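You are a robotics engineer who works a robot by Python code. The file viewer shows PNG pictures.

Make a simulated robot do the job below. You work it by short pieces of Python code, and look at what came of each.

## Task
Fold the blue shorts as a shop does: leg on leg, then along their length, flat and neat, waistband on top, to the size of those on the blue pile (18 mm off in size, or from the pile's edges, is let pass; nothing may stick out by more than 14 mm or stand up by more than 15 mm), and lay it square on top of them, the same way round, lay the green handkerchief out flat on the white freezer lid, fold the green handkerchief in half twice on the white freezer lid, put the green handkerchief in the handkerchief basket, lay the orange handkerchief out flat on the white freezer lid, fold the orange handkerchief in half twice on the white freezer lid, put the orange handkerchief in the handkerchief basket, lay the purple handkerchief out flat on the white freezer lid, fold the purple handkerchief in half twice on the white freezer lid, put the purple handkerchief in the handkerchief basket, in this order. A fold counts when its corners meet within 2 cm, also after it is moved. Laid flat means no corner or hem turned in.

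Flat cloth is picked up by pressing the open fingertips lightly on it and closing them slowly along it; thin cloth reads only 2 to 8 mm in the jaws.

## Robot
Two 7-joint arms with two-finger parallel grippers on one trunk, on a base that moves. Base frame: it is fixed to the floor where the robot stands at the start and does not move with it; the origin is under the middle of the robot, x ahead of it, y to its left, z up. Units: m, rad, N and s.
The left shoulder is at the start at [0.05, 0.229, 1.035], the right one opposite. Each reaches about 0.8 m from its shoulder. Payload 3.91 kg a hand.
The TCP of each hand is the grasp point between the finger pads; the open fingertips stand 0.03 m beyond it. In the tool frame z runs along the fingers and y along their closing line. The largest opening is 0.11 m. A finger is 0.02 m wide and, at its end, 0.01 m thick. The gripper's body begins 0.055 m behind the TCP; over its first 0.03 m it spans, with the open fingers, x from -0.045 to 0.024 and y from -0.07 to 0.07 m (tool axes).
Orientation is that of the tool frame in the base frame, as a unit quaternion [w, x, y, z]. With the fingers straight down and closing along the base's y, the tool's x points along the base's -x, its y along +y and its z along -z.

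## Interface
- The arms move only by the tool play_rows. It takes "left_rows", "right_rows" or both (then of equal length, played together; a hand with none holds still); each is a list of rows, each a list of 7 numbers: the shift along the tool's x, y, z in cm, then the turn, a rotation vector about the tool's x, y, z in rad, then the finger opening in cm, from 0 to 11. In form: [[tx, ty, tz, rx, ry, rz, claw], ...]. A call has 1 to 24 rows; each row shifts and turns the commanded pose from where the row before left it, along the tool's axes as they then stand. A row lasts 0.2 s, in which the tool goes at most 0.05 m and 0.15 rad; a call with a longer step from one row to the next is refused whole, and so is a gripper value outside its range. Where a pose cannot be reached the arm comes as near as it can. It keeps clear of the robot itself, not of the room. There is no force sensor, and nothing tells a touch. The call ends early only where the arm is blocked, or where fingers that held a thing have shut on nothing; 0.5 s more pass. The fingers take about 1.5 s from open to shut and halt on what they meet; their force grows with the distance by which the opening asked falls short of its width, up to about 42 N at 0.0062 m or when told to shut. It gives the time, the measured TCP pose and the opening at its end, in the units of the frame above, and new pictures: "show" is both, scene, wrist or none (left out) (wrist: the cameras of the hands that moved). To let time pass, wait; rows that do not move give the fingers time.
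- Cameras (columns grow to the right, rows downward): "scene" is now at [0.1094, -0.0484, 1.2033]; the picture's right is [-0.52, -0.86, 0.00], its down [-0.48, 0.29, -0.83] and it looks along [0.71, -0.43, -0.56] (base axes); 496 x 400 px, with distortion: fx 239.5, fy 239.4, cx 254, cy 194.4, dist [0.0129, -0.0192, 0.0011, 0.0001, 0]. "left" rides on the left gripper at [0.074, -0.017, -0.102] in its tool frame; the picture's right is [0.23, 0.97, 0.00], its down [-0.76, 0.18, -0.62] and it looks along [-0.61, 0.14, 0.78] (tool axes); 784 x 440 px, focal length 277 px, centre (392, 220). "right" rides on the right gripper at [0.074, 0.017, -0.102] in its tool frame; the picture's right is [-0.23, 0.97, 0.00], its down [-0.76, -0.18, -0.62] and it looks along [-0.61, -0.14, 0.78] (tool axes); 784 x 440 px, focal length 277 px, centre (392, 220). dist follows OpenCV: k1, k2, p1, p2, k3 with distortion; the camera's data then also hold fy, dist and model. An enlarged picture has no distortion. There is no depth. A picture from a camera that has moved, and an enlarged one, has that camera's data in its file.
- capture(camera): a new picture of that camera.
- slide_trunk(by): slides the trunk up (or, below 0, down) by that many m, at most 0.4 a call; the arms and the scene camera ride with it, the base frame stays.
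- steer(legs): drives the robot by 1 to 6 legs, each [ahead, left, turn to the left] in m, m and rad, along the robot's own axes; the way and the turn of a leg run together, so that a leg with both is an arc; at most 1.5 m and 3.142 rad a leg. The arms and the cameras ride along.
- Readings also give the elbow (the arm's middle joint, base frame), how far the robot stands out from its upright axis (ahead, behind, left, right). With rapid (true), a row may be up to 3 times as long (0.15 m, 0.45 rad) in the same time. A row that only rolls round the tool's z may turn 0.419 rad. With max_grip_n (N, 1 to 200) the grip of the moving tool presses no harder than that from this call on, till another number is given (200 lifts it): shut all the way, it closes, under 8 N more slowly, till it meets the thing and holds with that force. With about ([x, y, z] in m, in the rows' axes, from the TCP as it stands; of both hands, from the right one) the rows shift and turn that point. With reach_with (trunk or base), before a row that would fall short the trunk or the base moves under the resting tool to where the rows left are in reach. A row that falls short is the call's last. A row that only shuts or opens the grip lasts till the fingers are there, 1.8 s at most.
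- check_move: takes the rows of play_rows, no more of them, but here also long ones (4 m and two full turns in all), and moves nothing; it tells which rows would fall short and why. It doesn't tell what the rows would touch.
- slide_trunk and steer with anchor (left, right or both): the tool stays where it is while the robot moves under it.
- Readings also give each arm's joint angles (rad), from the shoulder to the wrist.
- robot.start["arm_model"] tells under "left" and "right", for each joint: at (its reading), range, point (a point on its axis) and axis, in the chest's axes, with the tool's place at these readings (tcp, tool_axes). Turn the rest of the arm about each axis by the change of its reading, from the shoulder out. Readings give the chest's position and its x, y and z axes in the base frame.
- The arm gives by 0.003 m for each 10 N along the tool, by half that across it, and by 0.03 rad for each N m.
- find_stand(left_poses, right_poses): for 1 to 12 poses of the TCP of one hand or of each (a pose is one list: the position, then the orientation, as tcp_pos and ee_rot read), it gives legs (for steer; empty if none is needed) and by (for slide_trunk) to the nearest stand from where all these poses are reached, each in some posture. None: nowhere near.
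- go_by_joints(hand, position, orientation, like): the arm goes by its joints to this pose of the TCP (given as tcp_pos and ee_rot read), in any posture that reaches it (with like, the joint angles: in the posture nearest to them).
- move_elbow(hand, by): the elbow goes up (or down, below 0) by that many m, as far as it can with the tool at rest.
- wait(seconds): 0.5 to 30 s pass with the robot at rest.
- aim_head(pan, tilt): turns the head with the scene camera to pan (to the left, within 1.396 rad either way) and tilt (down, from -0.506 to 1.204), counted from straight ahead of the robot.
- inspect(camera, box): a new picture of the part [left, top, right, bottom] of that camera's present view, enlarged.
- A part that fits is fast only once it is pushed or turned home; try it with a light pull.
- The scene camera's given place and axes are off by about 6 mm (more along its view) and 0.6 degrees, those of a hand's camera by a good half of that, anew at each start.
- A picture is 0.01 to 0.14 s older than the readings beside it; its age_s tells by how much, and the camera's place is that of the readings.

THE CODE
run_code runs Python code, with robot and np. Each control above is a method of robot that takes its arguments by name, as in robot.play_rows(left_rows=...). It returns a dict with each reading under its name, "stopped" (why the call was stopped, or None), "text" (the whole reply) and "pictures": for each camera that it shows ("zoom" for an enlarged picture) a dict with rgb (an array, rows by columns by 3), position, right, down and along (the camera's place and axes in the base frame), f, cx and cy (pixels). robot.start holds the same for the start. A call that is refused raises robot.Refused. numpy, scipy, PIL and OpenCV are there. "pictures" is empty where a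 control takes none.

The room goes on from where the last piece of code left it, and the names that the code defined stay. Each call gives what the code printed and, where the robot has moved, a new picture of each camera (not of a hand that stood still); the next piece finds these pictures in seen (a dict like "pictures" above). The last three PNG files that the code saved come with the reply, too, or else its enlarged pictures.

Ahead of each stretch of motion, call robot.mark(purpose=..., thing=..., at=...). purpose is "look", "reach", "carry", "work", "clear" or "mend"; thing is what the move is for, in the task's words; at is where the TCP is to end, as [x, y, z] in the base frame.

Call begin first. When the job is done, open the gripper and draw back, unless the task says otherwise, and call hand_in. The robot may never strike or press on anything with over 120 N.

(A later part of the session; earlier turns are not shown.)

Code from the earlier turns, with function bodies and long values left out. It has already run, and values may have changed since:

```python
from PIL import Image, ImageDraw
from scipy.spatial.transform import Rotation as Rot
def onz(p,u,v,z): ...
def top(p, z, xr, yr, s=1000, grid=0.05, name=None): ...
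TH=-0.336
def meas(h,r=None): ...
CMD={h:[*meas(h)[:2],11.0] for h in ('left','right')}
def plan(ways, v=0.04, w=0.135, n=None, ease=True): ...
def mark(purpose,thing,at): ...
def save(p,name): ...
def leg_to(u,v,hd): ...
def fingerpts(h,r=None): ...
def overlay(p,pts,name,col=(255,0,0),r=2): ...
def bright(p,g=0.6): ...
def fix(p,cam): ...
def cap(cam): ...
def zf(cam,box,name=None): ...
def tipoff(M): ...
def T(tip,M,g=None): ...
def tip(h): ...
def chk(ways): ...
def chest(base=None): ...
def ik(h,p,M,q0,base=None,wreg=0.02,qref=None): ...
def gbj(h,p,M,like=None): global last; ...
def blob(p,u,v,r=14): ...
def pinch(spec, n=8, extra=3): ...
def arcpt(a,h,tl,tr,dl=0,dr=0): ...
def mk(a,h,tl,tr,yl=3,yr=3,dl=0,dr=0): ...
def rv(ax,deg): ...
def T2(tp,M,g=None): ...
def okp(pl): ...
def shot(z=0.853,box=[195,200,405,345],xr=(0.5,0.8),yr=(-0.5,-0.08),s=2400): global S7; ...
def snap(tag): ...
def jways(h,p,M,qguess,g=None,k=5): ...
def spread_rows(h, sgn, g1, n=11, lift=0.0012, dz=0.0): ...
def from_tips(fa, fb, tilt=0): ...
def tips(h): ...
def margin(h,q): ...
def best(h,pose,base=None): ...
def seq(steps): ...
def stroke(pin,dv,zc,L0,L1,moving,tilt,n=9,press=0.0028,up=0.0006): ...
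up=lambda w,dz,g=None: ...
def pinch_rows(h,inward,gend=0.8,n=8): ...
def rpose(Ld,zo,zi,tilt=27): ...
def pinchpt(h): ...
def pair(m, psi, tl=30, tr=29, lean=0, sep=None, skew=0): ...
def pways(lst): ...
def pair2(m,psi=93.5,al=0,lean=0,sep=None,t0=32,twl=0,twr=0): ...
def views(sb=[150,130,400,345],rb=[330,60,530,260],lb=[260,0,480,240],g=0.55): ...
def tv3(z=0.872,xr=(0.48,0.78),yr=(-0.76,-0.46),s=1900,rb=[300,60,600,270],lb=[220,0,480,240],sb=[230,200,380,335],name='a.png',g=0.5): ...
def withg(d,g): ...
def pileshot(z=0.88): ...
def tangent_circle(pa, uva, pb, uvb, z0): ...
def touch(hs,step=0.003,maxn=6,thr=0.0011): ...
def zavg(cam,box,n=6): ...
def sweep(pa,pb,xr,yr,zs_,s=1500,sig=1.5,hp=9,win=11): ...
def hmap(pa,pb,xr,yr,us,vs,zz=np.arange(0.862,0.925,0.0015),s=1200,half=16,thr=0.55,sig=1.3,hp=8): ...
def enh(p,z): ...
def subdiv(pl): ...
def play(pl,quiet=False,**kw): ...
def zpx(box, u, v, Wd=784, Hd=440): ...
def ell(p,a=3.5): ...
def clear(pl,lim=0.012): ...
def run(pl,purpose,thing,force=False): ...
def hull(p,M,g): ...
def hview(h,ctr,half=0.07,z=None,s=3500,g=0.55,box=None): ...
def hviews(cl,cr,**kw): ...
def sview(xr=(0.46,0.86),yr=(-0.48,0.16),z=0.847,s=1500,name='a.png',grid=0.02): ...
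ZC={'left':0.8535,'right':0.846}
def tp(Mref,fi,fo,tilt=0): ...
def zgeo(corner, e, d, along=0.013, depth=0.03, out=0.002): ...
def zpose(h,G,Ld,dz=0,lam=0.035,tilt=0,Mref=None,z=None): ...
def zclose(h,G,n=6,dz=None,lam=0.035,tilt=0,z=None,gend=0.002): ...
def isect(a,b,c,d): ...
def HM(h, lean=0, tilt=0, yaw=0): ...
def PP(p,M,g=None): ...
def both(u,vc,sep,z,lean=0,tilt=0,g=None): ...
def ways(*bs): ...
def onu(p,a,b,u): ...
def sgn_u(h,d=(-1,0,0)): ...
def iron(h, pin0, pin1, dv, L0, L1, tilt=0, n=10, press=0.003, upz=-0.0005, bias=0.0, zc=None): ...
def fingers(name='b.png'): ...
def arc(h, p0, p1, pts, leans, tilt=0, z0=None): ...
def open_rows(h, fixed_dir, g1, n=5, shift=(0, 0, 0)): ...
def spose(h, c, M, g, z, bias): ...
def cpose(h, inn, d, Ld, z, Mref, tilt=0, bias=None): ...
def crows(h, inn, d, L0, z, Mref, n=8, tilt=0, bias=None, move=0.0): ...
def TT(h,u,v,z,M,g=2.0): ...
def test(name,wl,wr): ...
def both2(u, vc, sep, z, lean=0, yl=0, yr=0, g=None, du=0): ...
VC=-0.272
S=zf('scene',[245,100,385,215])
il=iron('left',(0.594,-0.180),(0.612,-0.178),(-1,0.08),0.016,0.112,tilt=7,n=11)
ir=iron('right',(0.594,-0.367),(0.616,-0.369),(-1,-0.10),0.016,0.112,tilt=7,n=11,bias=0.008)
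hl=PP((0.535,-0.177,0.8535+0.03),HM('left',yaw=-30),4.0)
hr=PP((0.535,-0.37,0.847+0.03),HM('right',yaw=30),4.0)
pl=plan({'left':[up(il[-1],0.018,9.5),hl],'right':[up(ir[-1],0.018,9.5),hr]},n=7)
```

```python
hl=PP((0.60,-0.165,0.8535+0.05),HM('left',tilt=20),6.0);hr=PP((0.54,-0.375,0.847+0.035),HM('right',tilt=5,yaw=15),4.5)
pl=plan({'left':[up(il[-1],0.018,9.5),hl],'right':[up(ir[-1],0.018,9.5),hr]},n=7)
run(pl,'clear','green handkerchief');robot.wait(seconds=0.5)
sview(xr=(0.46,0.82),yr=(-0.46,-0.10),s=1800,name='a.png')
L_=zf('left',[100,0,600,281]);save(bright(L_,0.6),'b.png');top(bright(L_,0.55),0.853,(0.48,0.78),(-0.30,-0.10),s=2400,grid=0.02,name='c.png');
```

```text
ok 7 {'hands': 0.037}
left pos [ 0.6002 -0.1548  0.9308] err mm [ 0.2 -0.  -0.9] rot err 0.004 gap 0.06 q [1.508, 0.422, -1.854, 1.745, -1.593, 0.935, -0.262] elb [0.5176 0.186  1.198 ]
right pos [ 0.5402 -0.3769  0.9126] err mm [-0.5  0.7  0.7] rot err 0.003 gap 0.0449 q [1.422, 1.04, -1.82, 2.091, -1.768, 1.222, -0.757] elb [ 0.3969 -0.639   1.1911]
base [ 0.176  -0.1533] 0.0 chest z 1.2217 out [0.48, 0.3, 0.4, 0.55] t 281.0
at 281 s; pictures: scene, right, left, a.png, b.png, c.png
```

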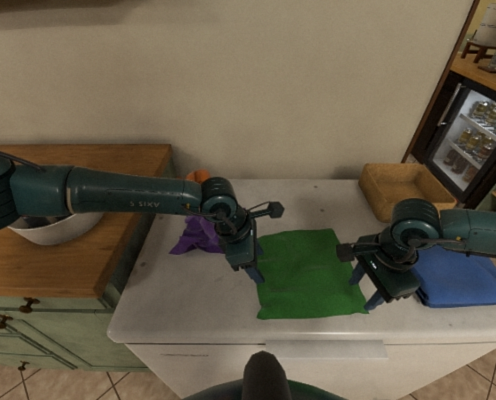

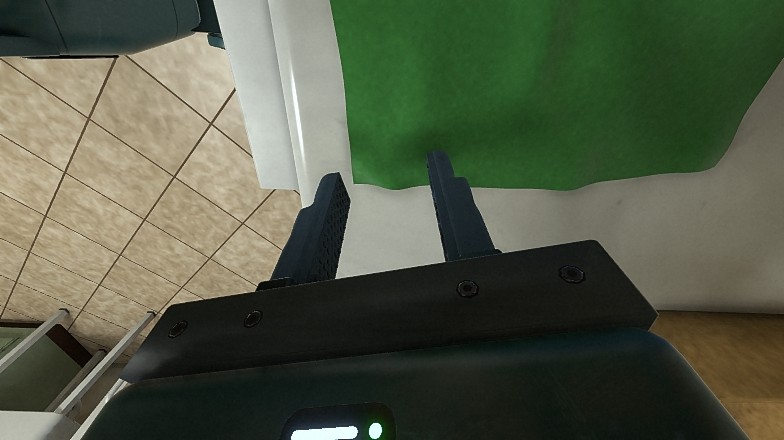

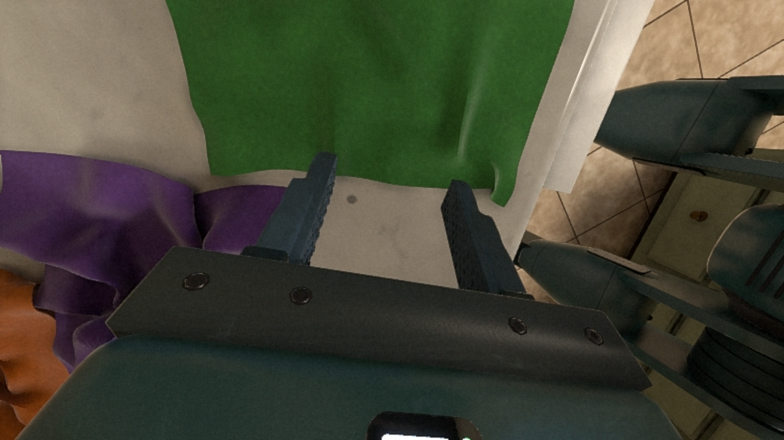

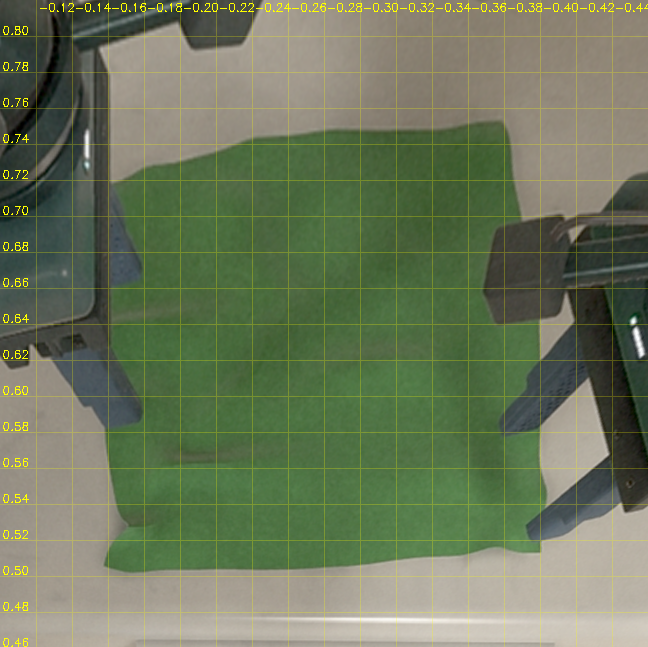

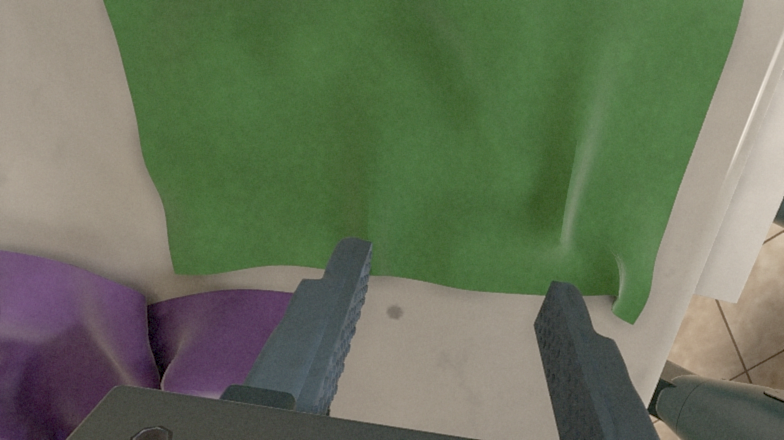

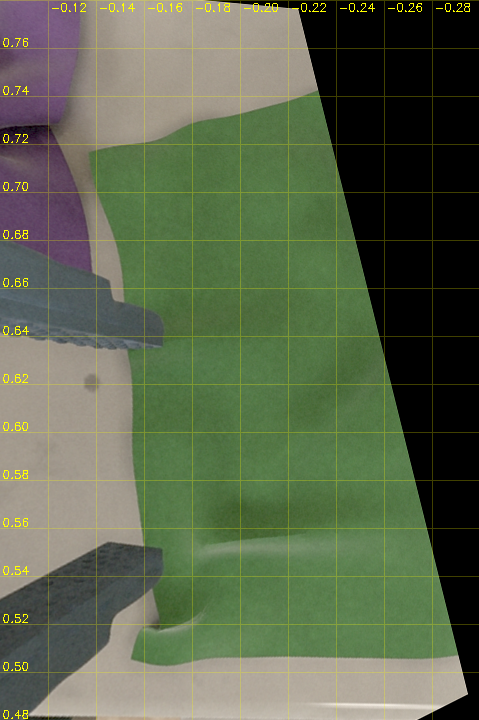

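```python
rows=[]
for s in np.linspace(0,1,7):
    fi=np.array([0.598+0.017*s,-0.171]);fo=np.array([0.5075-0.011*s,-0.169+0.002*s]);Ld=np.linalg.norm(fi-fo)
    rows.append(cpose('left',fi,fi-fo,Ld,0.8537-0.0035,HM('left'),tilt=0,bias=0.002))
pl=seq([({'left':[up(rows[0],0.022),rows[0]]},dict(v=0.02,n=6)),({'left':rows[1:]},dict(raw=True)),({'left':[up(rows[-1],0.018),PP((0.53,-0.172,0.8535+0.035),HM('left',yaw=-15,tilt=5),6.0)]},dict(n=5))])
run(pl,'work','green handkerchief');robot.wait(seconds=0.6)
sview(xr=(0.46,0.82),yr=(-0.46,-0.10),s=1800,name='a.png')
hviews((0.53,-0.18),(0.54,-0.37),half=0.06,s=4000)
L_=zf('left',[100,0,600,281]);save(bright(L_,0.6),'c.png')
```

```text
ok 17 {'hands': 0.02}
left pos [ 0.5308 -0.17    0.918 ] err mm [ 0.2 -0.5 -0.4] rot err 0.003 gap 0.0597 q [1.583, 0.22, -1.951, 1.843, -1.648, 1.121, -0.199] elb [0.5344 0.1254 1.217 ]
base [ 0.176  -0.1533] 0.0 chest z 1.2202 out [0.43, 0.3, 0.34, 0.55] t 285.4
at 286 s; pictures: scene, left, a.png, b.png, c.png
```

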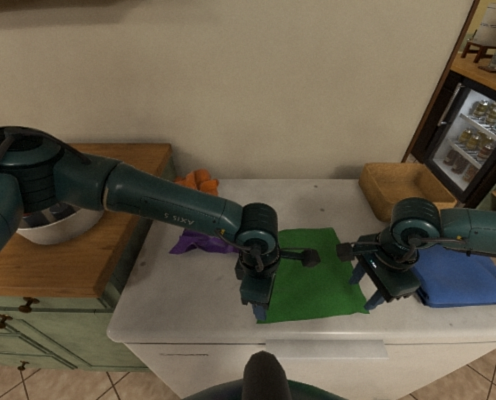

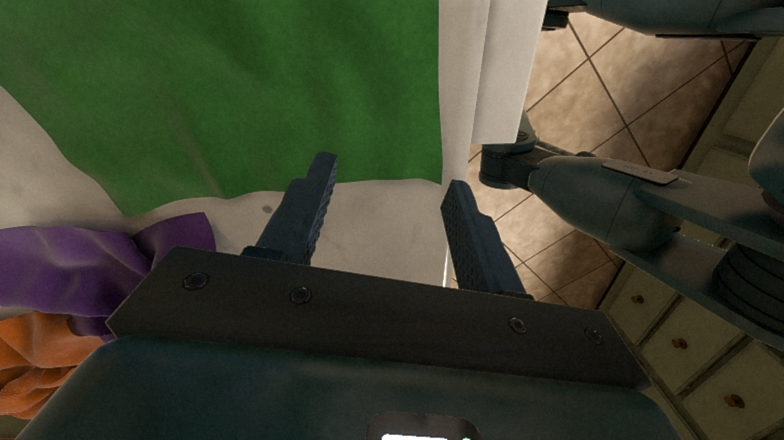

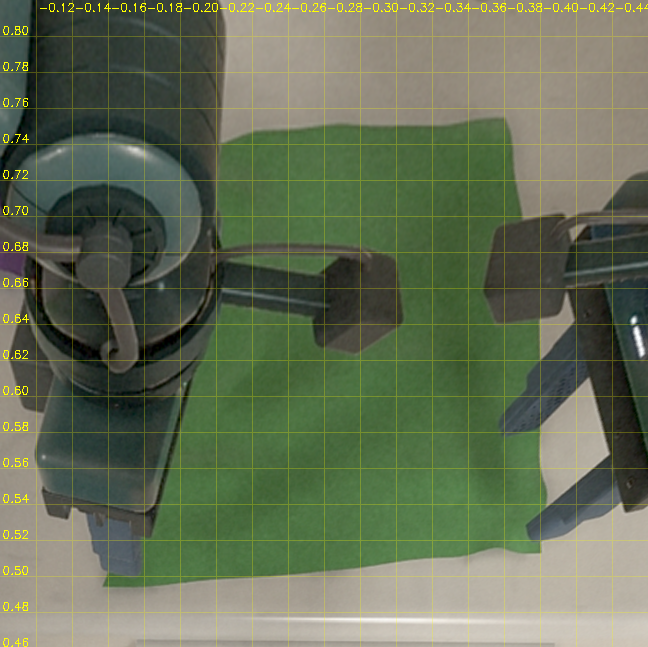

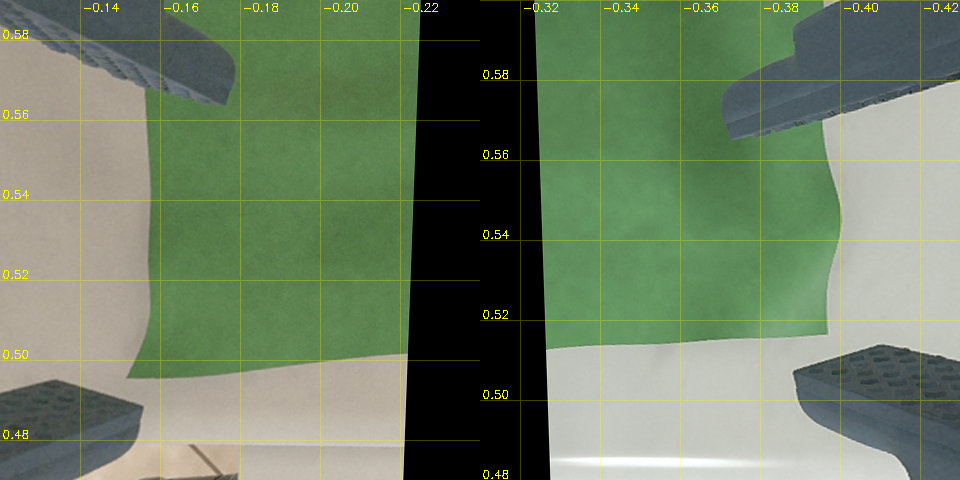

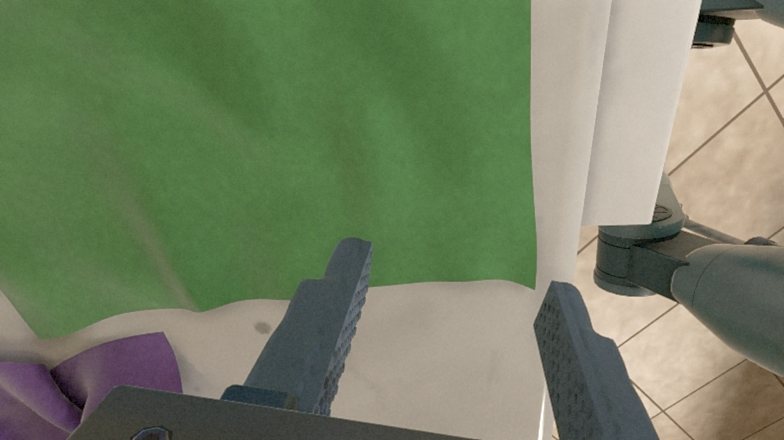

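```python
FL=onz(L_,42,338,0.853)[:2];print('FL',FL)
NL,NR,FR=map(np.array,[(0.4965,-0.155),(0.516,-0.397),(0.757,-0.378)])
dL=np.array([1,0.05]);dL/=np.linalg.norm(dL);dR=dL.copy();e=np.array([dL[1],-dL[0]])
BIAS={'left':0.0,'right':0.009}
DEP=0.041
inL=NL+e*0.024+dL*(DEP+0.005);inR=NR-e*0.022+dR*(DEP+0.005)
Z1={'left':0.8537-0.005,'right':0.8465-0.005}
P={'left':cpose('left',inL,dL,0.047,Z1['left'],HM('left')),'right':cpose('right',inR,dR,0.047,Z1['right'],HM('right'))}
RW={'left':crows('left',inL,dL,0.047,Z1['left'],HM('left'),n=8),'right':crows('right',inR,dR,0.047,Z1['right'],HM('right'),n=8)}
pl=seq([({h:[up(P[h],0.018),P[h]] for h in P},dict(v=0.012,n=5)),({h:RW[h][:3] for h in P},dict(raw=True))])
run(pl,'reach','green handkerchief');fingers();print(tips('left'),tips('right'))
```

```text
FL [ 0.7212 -0.137 ]
ok 8 {'hands': 0.01}
Traceback (most recent call last):
  File "code150", line 11, in <module>
    run(pl,'reach','green handkerchief');fingers();print(tips('left'),tips('right'))
    ~~~^^^^^^^^^^^^^^^^^^^^^^^^^^^^^^^^^
  File "code90", line 33, in run
    mark(purpose,thing,pl['right' if 'right' in pl else 'left'][-1][0]);return play(pl)
    ~~~~^^^^^^^^^^^^^^^^^^^^^^^^^^^^^^^^^^^^^^^^^^^^^^^^^^^^^^^^^^^^^^^
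  File "code6", line 75, in mark
    def mark(purpose,thing,at): robot.mark(purpose=purpose,thing=thing,at=[float(x) for x in W(at)])
                                                                                             ~^^^^
  File "code4", line 9, in W
    def W(p): return RW@np.array(p,float)      # freezer frame -> base
                     ~~^~~~~~~~~~~~~~~~~~
ValueError: matmul: Input operand 0 does not have enough dimensions (has 0, gufunc core with signature (n?,k),(k,m?)->(n?,m?) requires 1)
at 286 s; pictures: scene
```

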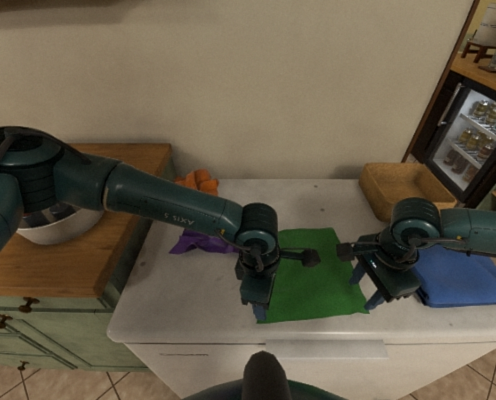

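```python
ZRW=RW;RW=Rot.from_euler('z',TH).as_matrix()
print(TH,meas('left')[0],CMD['left'][0],meas('right')[0],CMD['right'][0])
import types,builtins
used=set()
def names(co):
    s=set(co.co_names)
    for k in co.co_consts:
        if isinstance(k,types.CodeType): s|=names(k)
    return s
for k,f in list(globals().items()):
    if isinstance(f,types.FunctionType) and f.__globals__ is globals():
        used|={n for n in names(f.__code__) if n in globals() and not isinstance(globals()[n],(types.FunctionType,types.ModuleType,type))}
print(sorted(used))
```

```text
-0.336 [ 0.5308 -0.17    0.918 ] [ 0.5307 -0.1695  0.9184] [ 0.5406 -0.3769  0.9125] [ 0.5407 -0.3775  0.9119]
['AM', 'BIAS', 'BOX', 'CMD', 'CORR', 'DZ', 'GUESS', 'HIST', 'RW', 'S7', 'SEP', 'TH', 'ZC', 'e2', 'inn', 'last', 'robot', 'xr', 'yr']
at 286 s; pictures: none, as the robot has not moved
```

```python
run(pl,'reach','green handkerchief');fingers();print(tips('left'),tips('right'))
```

```text
ok 8 {'hands': 0.01}
right pos [ 0.5429 -0.3724  0.8763] err mm [-1.7  1.1  4.9] rot err 0.008 gap 0.0215 q [1.367, 0.948, -1.868, 2.035, -1.89, 1.225, -0.456] elb [ 0.4171 -0.6212  1.174 ]
left pos [ 0.5251 -0.1792  0.8833] err mm [-2.  -1.7  4.7] rot err 0.009 gap 0.0209 q [1.531, 0.119, -2.009, 1.761, -1.703, 1.138, 0.164] elb [0.5381 0.0947 1.1991]
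base [ 0.176  -0.1533] 0.0 chest z 1.22 out [0.43, 0.3, 0.31, 0.54] t 287.8
(array([ 0.5406, -0.1786,  0.8533]), array([ 0.5098, -0.1802,  0.8533])) (array([ 0.5268, -0.3731,  0.8465]), array([ 0.5583, -0.3718,  0.8461]))
at 288 s; pictures: scene, right, left, b.png
```

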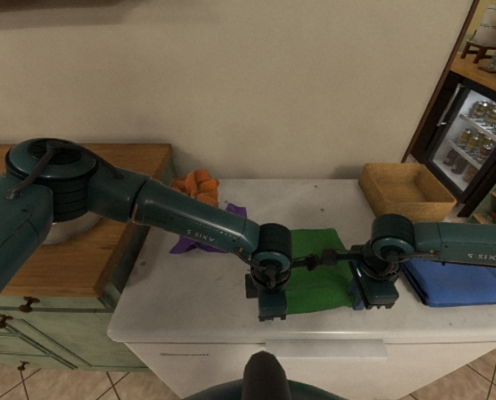

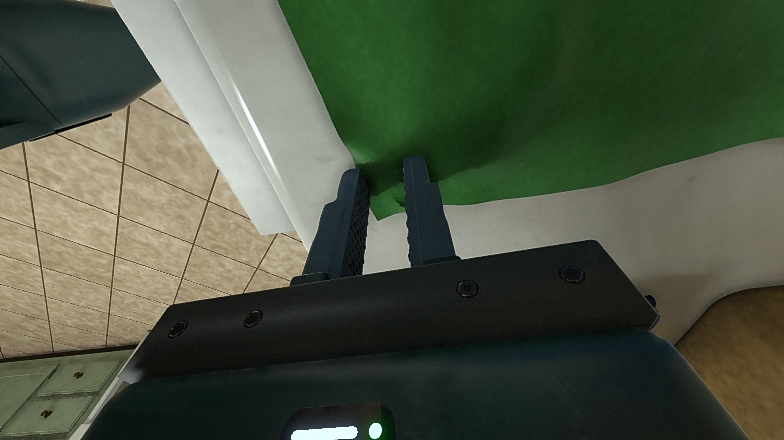

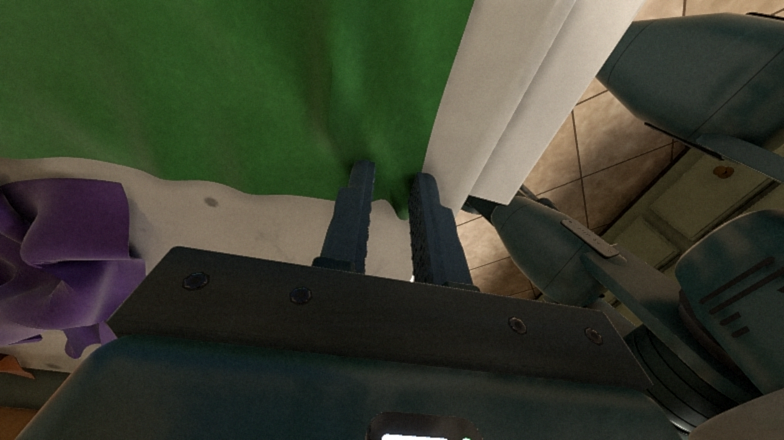

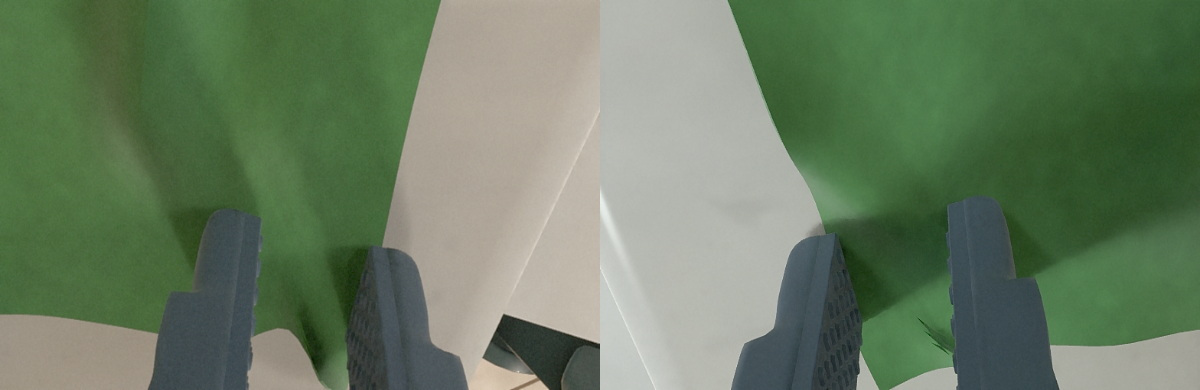

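```python
mark('reach','green handkerchief',ZRW['right'][-1][0]);play({h:ZRW[h][3:] for h in ZRW});fingers()
sview(xr=(0.46,0.82),yr=(-0.46,-0.10),s=1800,name='a.png');
```

```text
left pos [ 0.5359 -0.1786  0.8836] err mm [-1.8 -1.6  5.1] rot err 0.01 gap 0.0026 q [1.529, 0.122, -2.004, 1.731, -1.693, 1.136, 0.129] elb [0.5373 0.0965 1.1981]
right pos [ 0.5534 -0.3713  0.8759] err mm [-1.8  1.7  4.6] rot err 0.009 gap 0.0026 q [1.368, 0.93, -1.857, 1.997, -1.871, 1.22, -0.482] elb [ 0.4215 -0.6186  1.1739]
base [ 0.176  -0.1533] 0.0 chest z 1.2199 out [0.44, 0.3, 0.31, 0.53] t 289.2
at 289 s; pictures: scene, right, left, b.png, a.png
```

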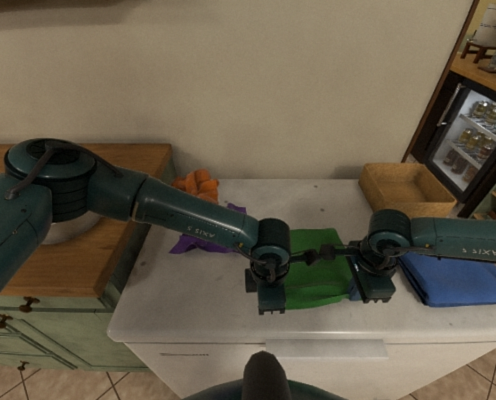

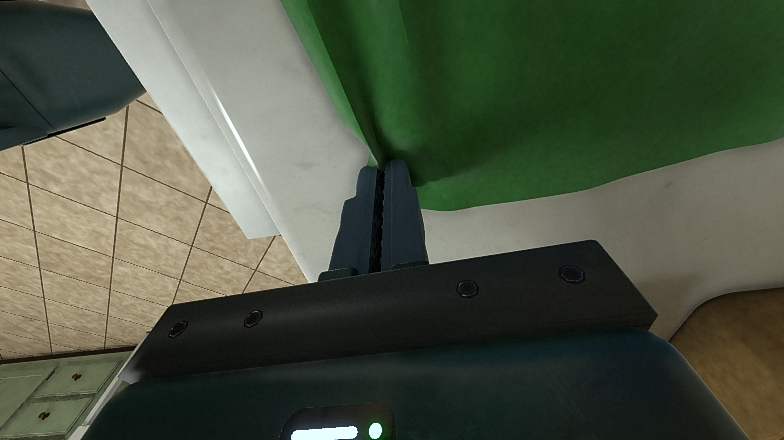

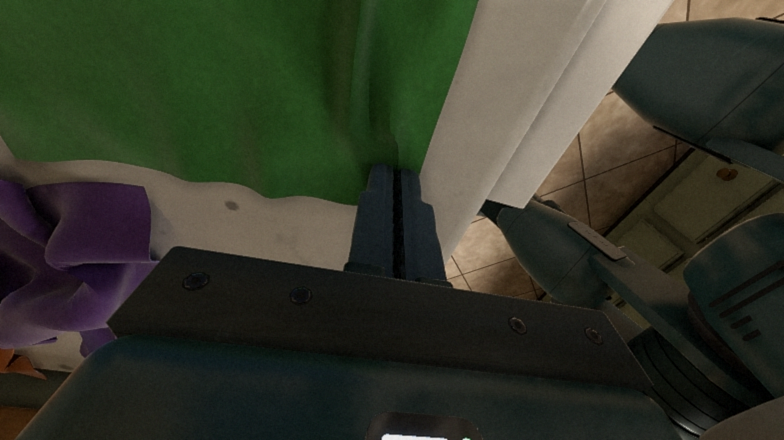

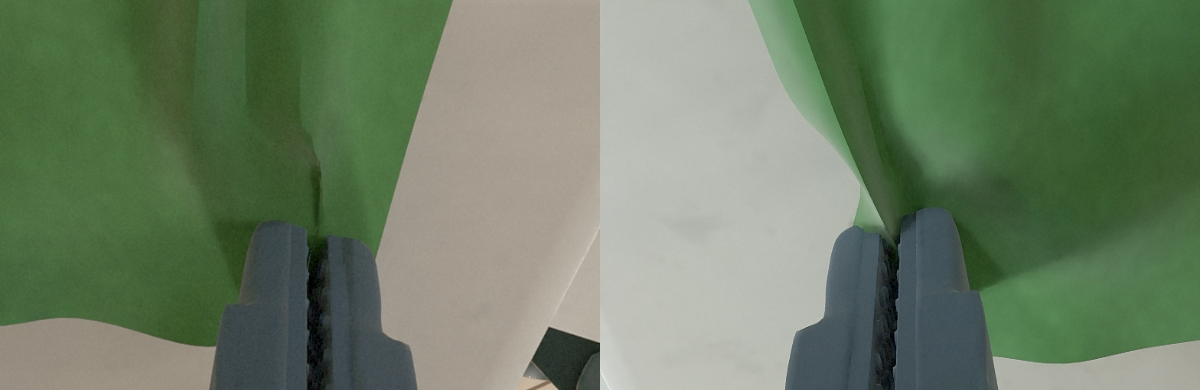

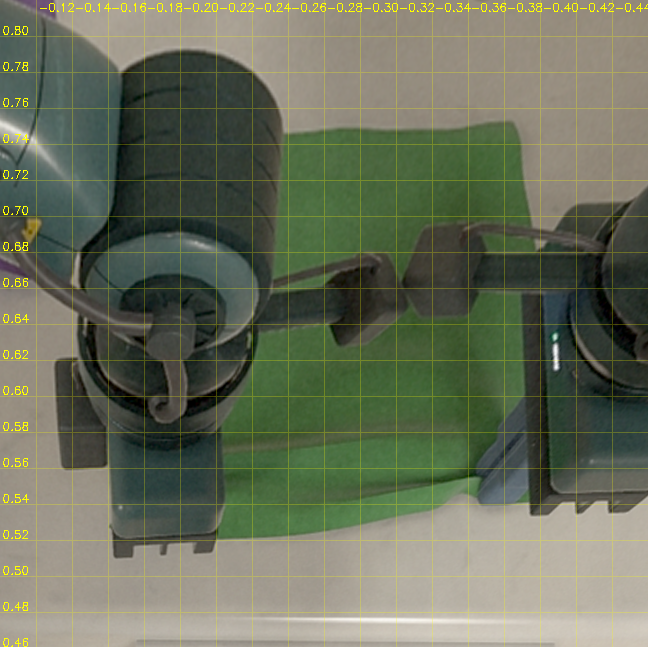

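```python
pts=[(0.15,0.036),(0.5,0.066),(0.76,0.046),(0.92,0.02)];ln=[0,0,-3,-5]
def arc2(h,p0,p1,pts,leans,yaw=0,tilt=0,z0=None):
    z0=ZC[h] if z0 is None else z0
    return [PP((*(np.array(p0)*(1-s)+np.array(p1)*s),z0+hh),HM(h,ln,tilt,yaw),0.0) for (s,hh),ln in zip(pts,leans)]
p0L,p1L,p0R,p1R=(0.5375,-0.177),(0.690,-0.163),(0.555,-0.373),(0.714,-0.362)
w={'left':arc2('left',p0L,p1L,pts,ln,yaw=3,tilt=2),'right':arc2('right',p0R,p1R,pts,ln,yaw=3,tilt=2)}
pl=plan(w,v=0.02)
run(pl,'work','green handkerchief')
sview(xr=(0.54,0.82),yr=(-0.44,-0.10),s=2000,name='a.png');fingers()
hviews((0.675,-0.18),(0.695,-0.36),half=0.08,s=3000) if False else None
Image.fromarray(np.hstack([hview('left',(0.675,-0.18),half=0.08,s=3000),hview('right',(0.695,-0.36),half=0.08,s=3000)])).save('c.png')
```

```text
ok 10 {'hands': 0.012}
left pos [ 0.68   -0.1647  0.9044] err mm [-0.3 -1.8  1. ] rot err 0.009 gap 0.0014 q [1.477, 0.082, -1.866, 1.126, -1.428, 1.258, -0.489] elb [0.5367 0.0827 1.185 ]
right pos [ 0.7037 -0.362   0.8986] err mm [-0.2  1.8  1.7] rot err 0.009 gap 0.0023 q [1.407, 0.599, -1.738, 1.286, -1.539, 1.332, -0.942] elb [ 0.4893 -0.54    1.1731]
base [ 0.176  -0.1533] 0.0 chest z 1.2202 out [0.6, 0.3, 0.31, 0.46] t 291.7
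at 292 s; pictures: scene, right, left, a.png, b.png, c.png
```

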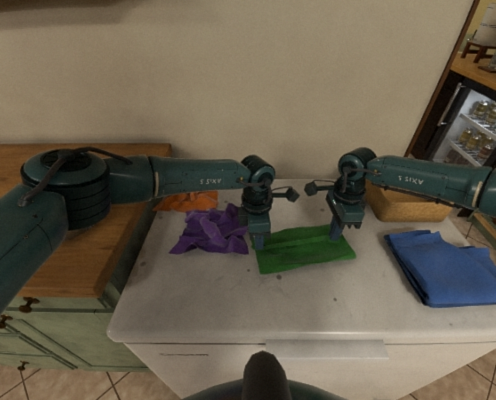

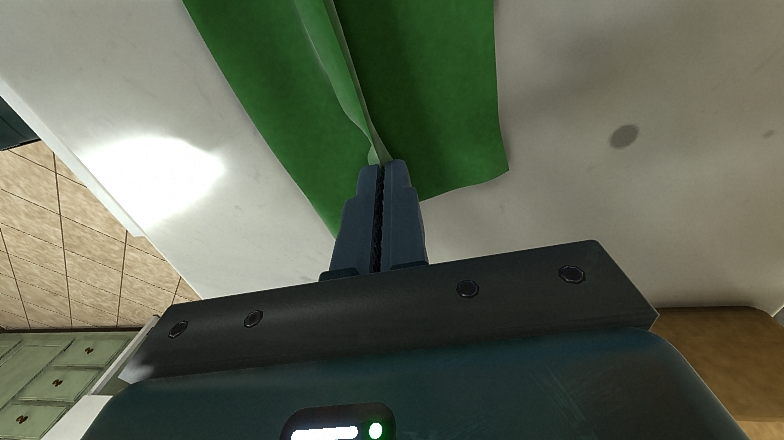

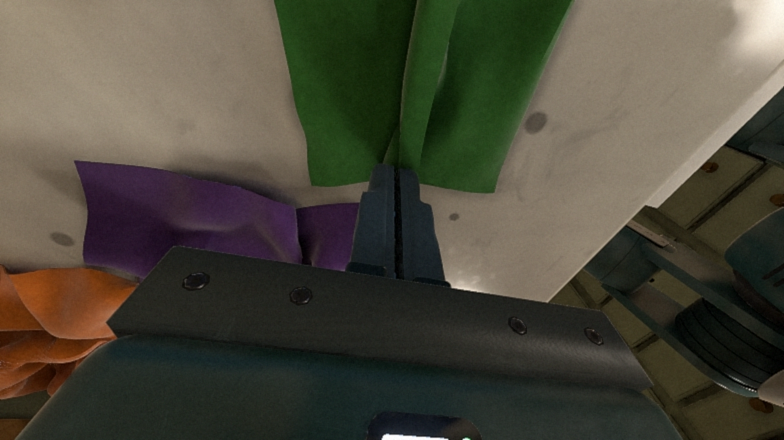

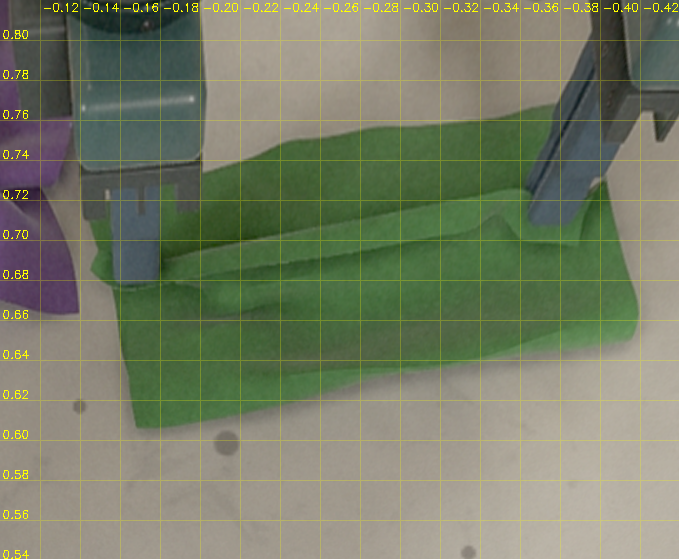

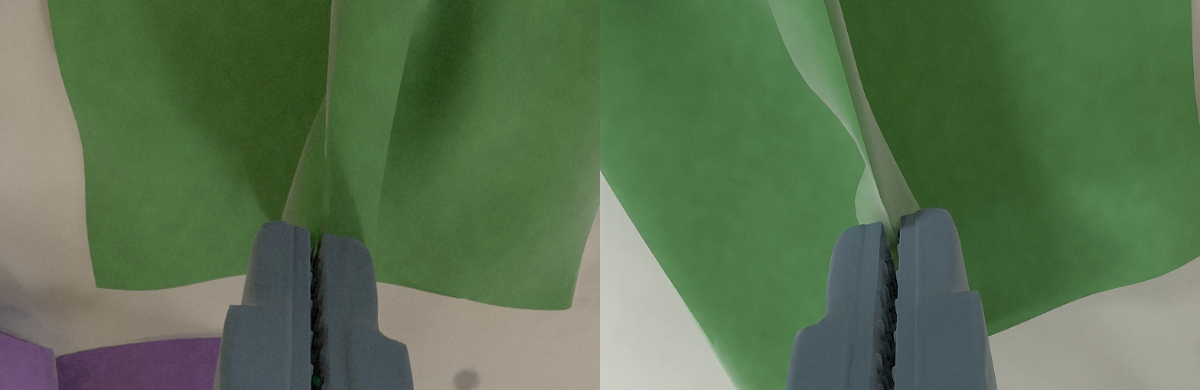

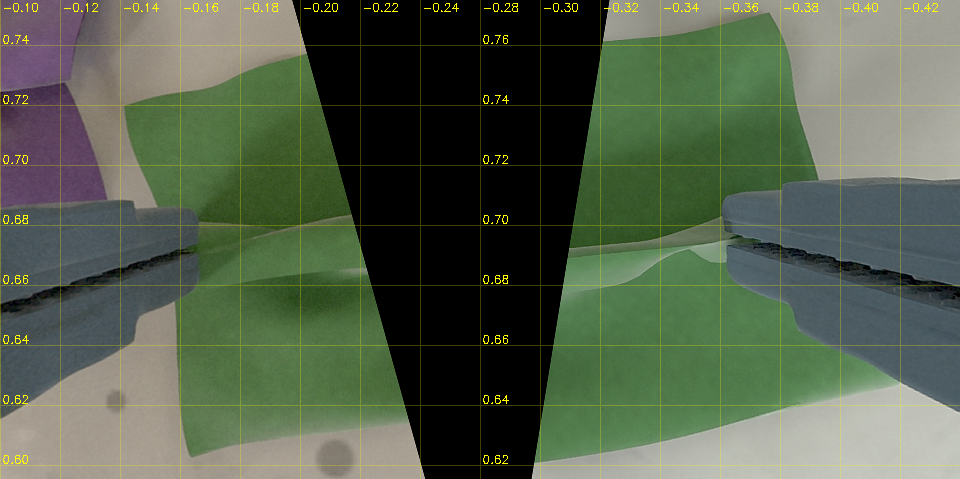

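```python
wl=[PP((0.684,-0.168,0.8535+0.012),HM('left',-4,2,6),0.0),PP((0.688,-0.169,0.8535+0.005),HM('left',-3,2,9),0.0)]
wr=[PP((0.720,-0.360,0.847+0.014),HM('right',-4,2,6),0.0),PP((0.733,-0.357,0.847+0.005),HM('right',-3,2,9),0.0)]
pl=plan({'left':wl,'right':wr},n=4);run(pl,'work','green handkerchief')
sview(xr=(0.54,0.82),yr=(-0.44,-0.10),s=2000,name='a.png')
Image.fromarray(np.hstack([hview('left',(0.675,-0.18),half=0.08,s=3000),hview('right',(0.715,-0.36),half=0.08,s=3000)])).save('c.png')
```

```text
ok 4 {'hands': 0.017}
left pos [ 0.6901 -0.1678  0.888 ] err mm [ 0.7 -0.1 -0.4] rot err 0.005 gap 0.0014 q [1.449, 0.052, -1.883, 1.066, -1.457, 1.218, -0.408] elb [0.5355 0.0738 1.176 ]
right pos [ 0.7337 -0.3577  0.8828] err mm [-1.   0.1  0.9] rot err 0.003 gap 0.0023 q [1.377, 0.504, -1.733, 1.112, -1.553, 1.299, -1.117] elb [ 0.5015 -0.5143  1.1627]
base [ 0.176  -0.1533] 0.0 chest z 1.2201 out [0.62, 0.3, 0.3, 0.43] t 293.0
at 293 s; pictures: scene, right, left, a.png, c.png
```

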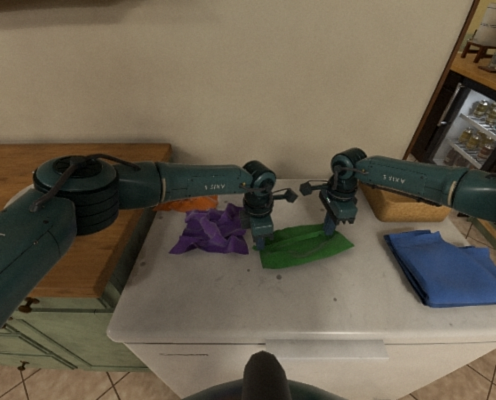

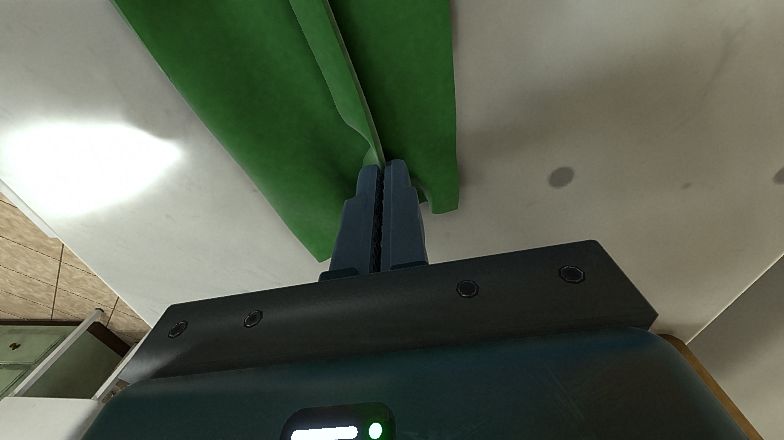

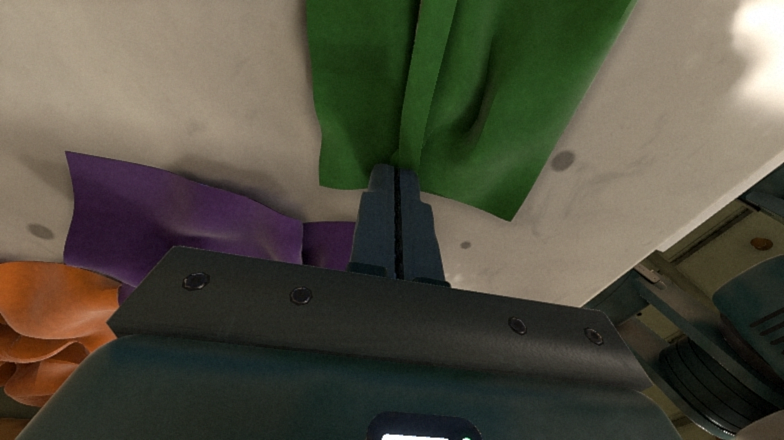

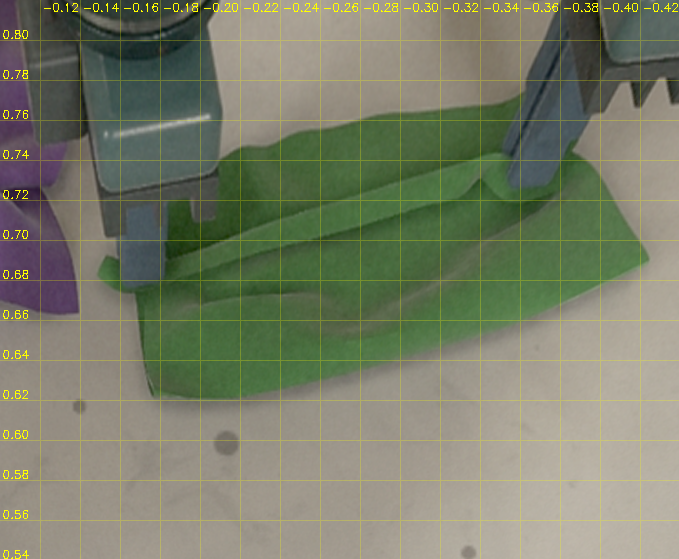

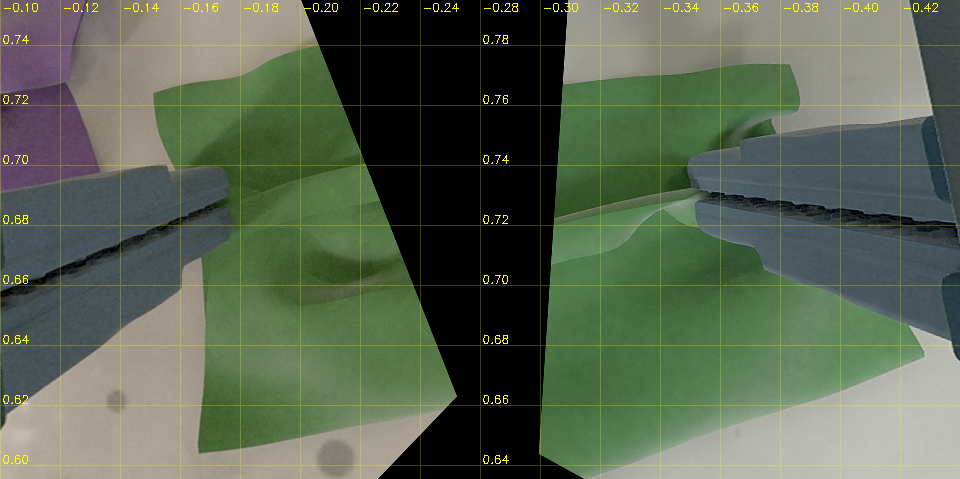

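```python
pl={h:open_rows(h,(1,0,0),2.4,n=3,shift=(0,0,0.005)) for h in ('left','right')}
hl=PP((0.655,-0.187,0.8535+0.045),HM('left',0,8,8),1.0);hr=PP((0.69,-0.372,0.847+0.045),HM('right',0,8,8),1.0)
pl=seq([(pl,dict(raw=True)),({'left':[up(pl['left'][-1],0.028),hl],'right':[up(pl['right'][-1],0.028),hr]},dict(v=0.02))])
run(pl,'clear','green handkerchief')
sview(xr=(0.54,0.82),yr=(-0.44,-0.10),s=2000,name='a.png')
Image.fromarray(np.hstack([hview('left',(0.675,-0.18),half=0.08,s=3000,box=[220,20,570,260]),hview('right',(0.715,-0.37),half=0.08,s=3000,box=[220,20,570,260])])).save('c.png')
```

```text
ok 7 {'hands': 0.017}
right pos [ 0.6896 -0.3761  0.9232] err mm [-1.   0.1  1.5] rot err 0.006 gap 0.0101 q [1.419, 0.761, -1.688, 1.473, -1.543, 1.262, -1.011] elb [ 0.4609 -0.5804  1.182 ]
left pos [ 0.6545 -0.1834  0.9279] err mm [ 0.  -0.5 -0.3] rot err 0.007 gap 0.0099 q [1.534, 0.164, -1.859, 1.395, -1.529, 1.133, -0.204] elb [0.5364 0.108  1.2031]
base [ 0.176  -0.1533] 0.0 chest z 1.2202 out [0.57, 0.3, 0.33, 0.49] t 294.9
at 295 s; pictures: scene, right, left, a.png, c.png
```

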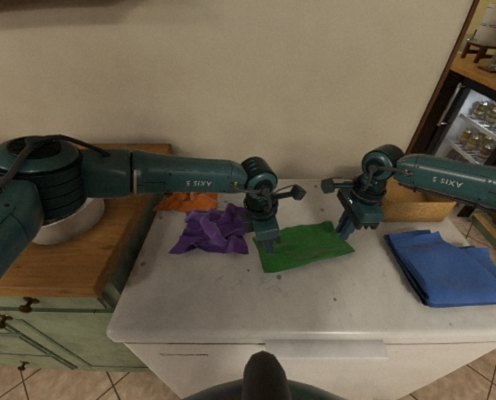

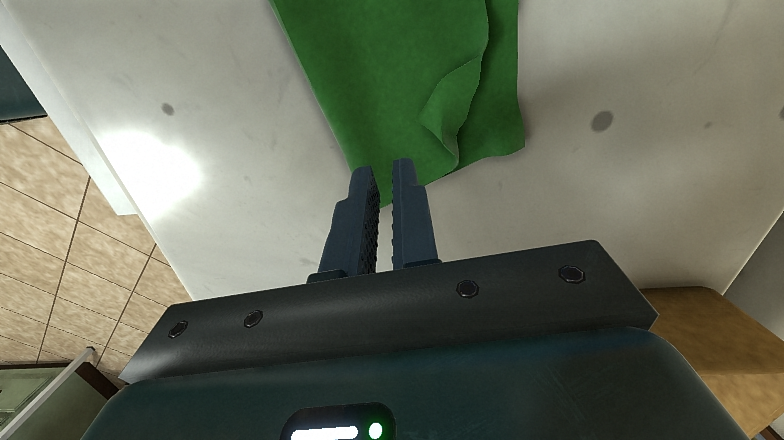

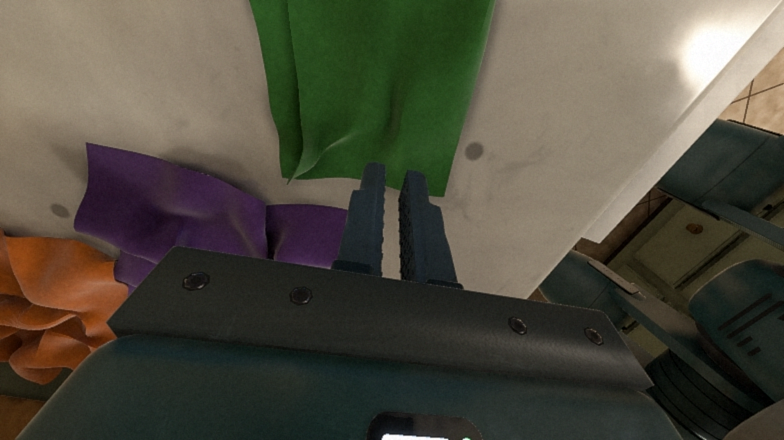

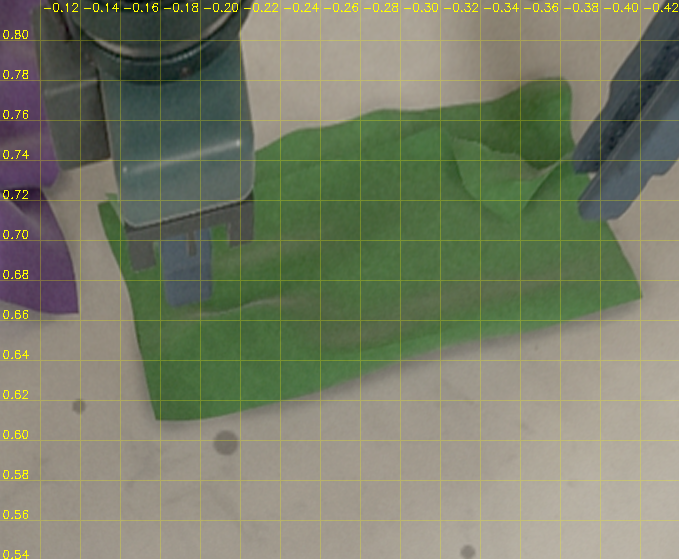

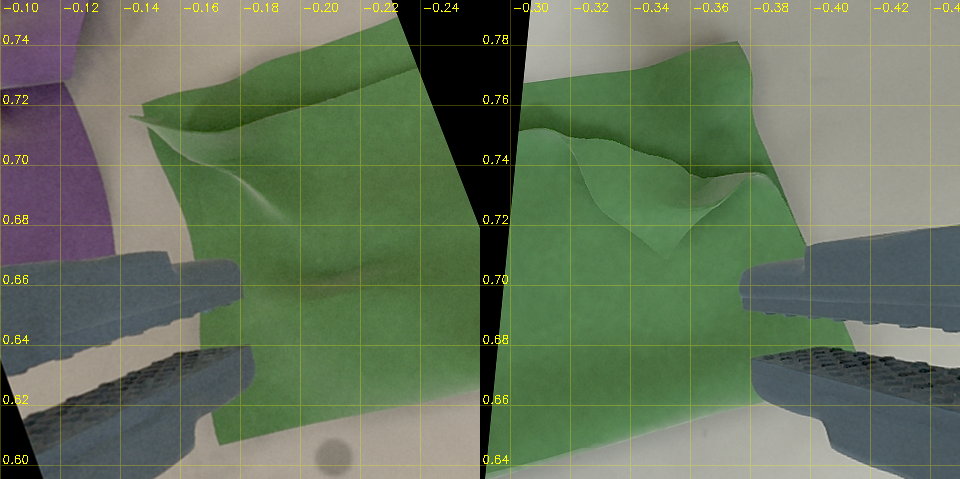

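```python
def iron2(h,pin0,dv,L1,pin1=None,L0=0.016,tilt=0,n=10,press=0.003,c0=0.001,c1=0.012,zc=None,Mref=None):
    # pin finger presses (and travels pin0->pin1); the other runs out along dv, c0+c1*L above the pin's level
    z=(ZC[h] if zc is None else zc)+0.009*abs(np.sin(np.radians(tilt)));dv=np.array(dv,float);dv/=np.linalg.norm(dv);rows=[]
    pin1=pin0 if pin1 is None else pin1;Mref=CMD[h][1] if Mref is None else Mref
    sg=1 if tp(Mref,(*pin0,z),(*(np.array(pin0)+dv*0.05),z),tilt)[1][:2,1]@dv>0 else -1   # +1: the +y finger strokes
    for i in range(n+1):
        s=i/n;pin=np.array(pin0)*(1-s)+np.array(pin1)*s;Ld=L0+(L1-L0)*s
        dzz=min(c0,0.05*Ld)+c1*Ld-sg*BIAS[h]*Ld
        rows.append(tp(Mref,(*pin,z-press),(*(pin+dv*Ld),z-press+dzz),tilt))
    return rows
il=iron2('left',(0.628,-0.190),(0.955,0.29),0.112,tilt=8,n=10,zc=0.8548,c0=0.0015)
ir=iron2('right',(0.675,-0.341),(0.96,-0.27),0.112,tilt=12,n=10,zc=0.8465)
pl=seq([({'left':[up(il[0],0.022),il[0]],'right':[up(ir[0],0.022),ir[0]]},dict(v=0.016)),({'left':il[1:],'right':ir[1:]},dict(raw=True))])
run(pl,'work','green handkerchief')
sview(xr=(0.54,0.82),yr=(-0.44,-0.10),s=2000,name='a.png')
Image.fromarray(np.hstack([hview('left',(0.675,-0.18),half=0.08,s=3000),hview('right',(0.725,-0.37),half=0.08,s=3000)])).save('c.png')
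```

```text
ok 15 {'hands': 0.006}
right pos [ 0.7258 -0.3613  0.8768] err mm [-1.1  0.8  1.4] rot err 0.006 gap 0.1024 q [1.323, 0.656, -1.682, 1.279, -1.555, 1.098, -0.698] elb [ 0.4753 -0.5544  1.1551]
left pos [ 0.6788 -0.1714  0.8864] err mm [-0.9 -1.4  2.2] rot err 0.01 gap 0.1024 q [1.466, 0.14, -1.909, 1.265, -1.56, 1.059, -0.136] elb [0.5361 0.1001 1.1819]
base [ 0.176  -0.1533] 0.0 chest z 1.2207 out [0.62, 0.3, 0.32, 0.47] t 298.2
at 298 s; pictures: scene, right, left, a.png, c.png
```

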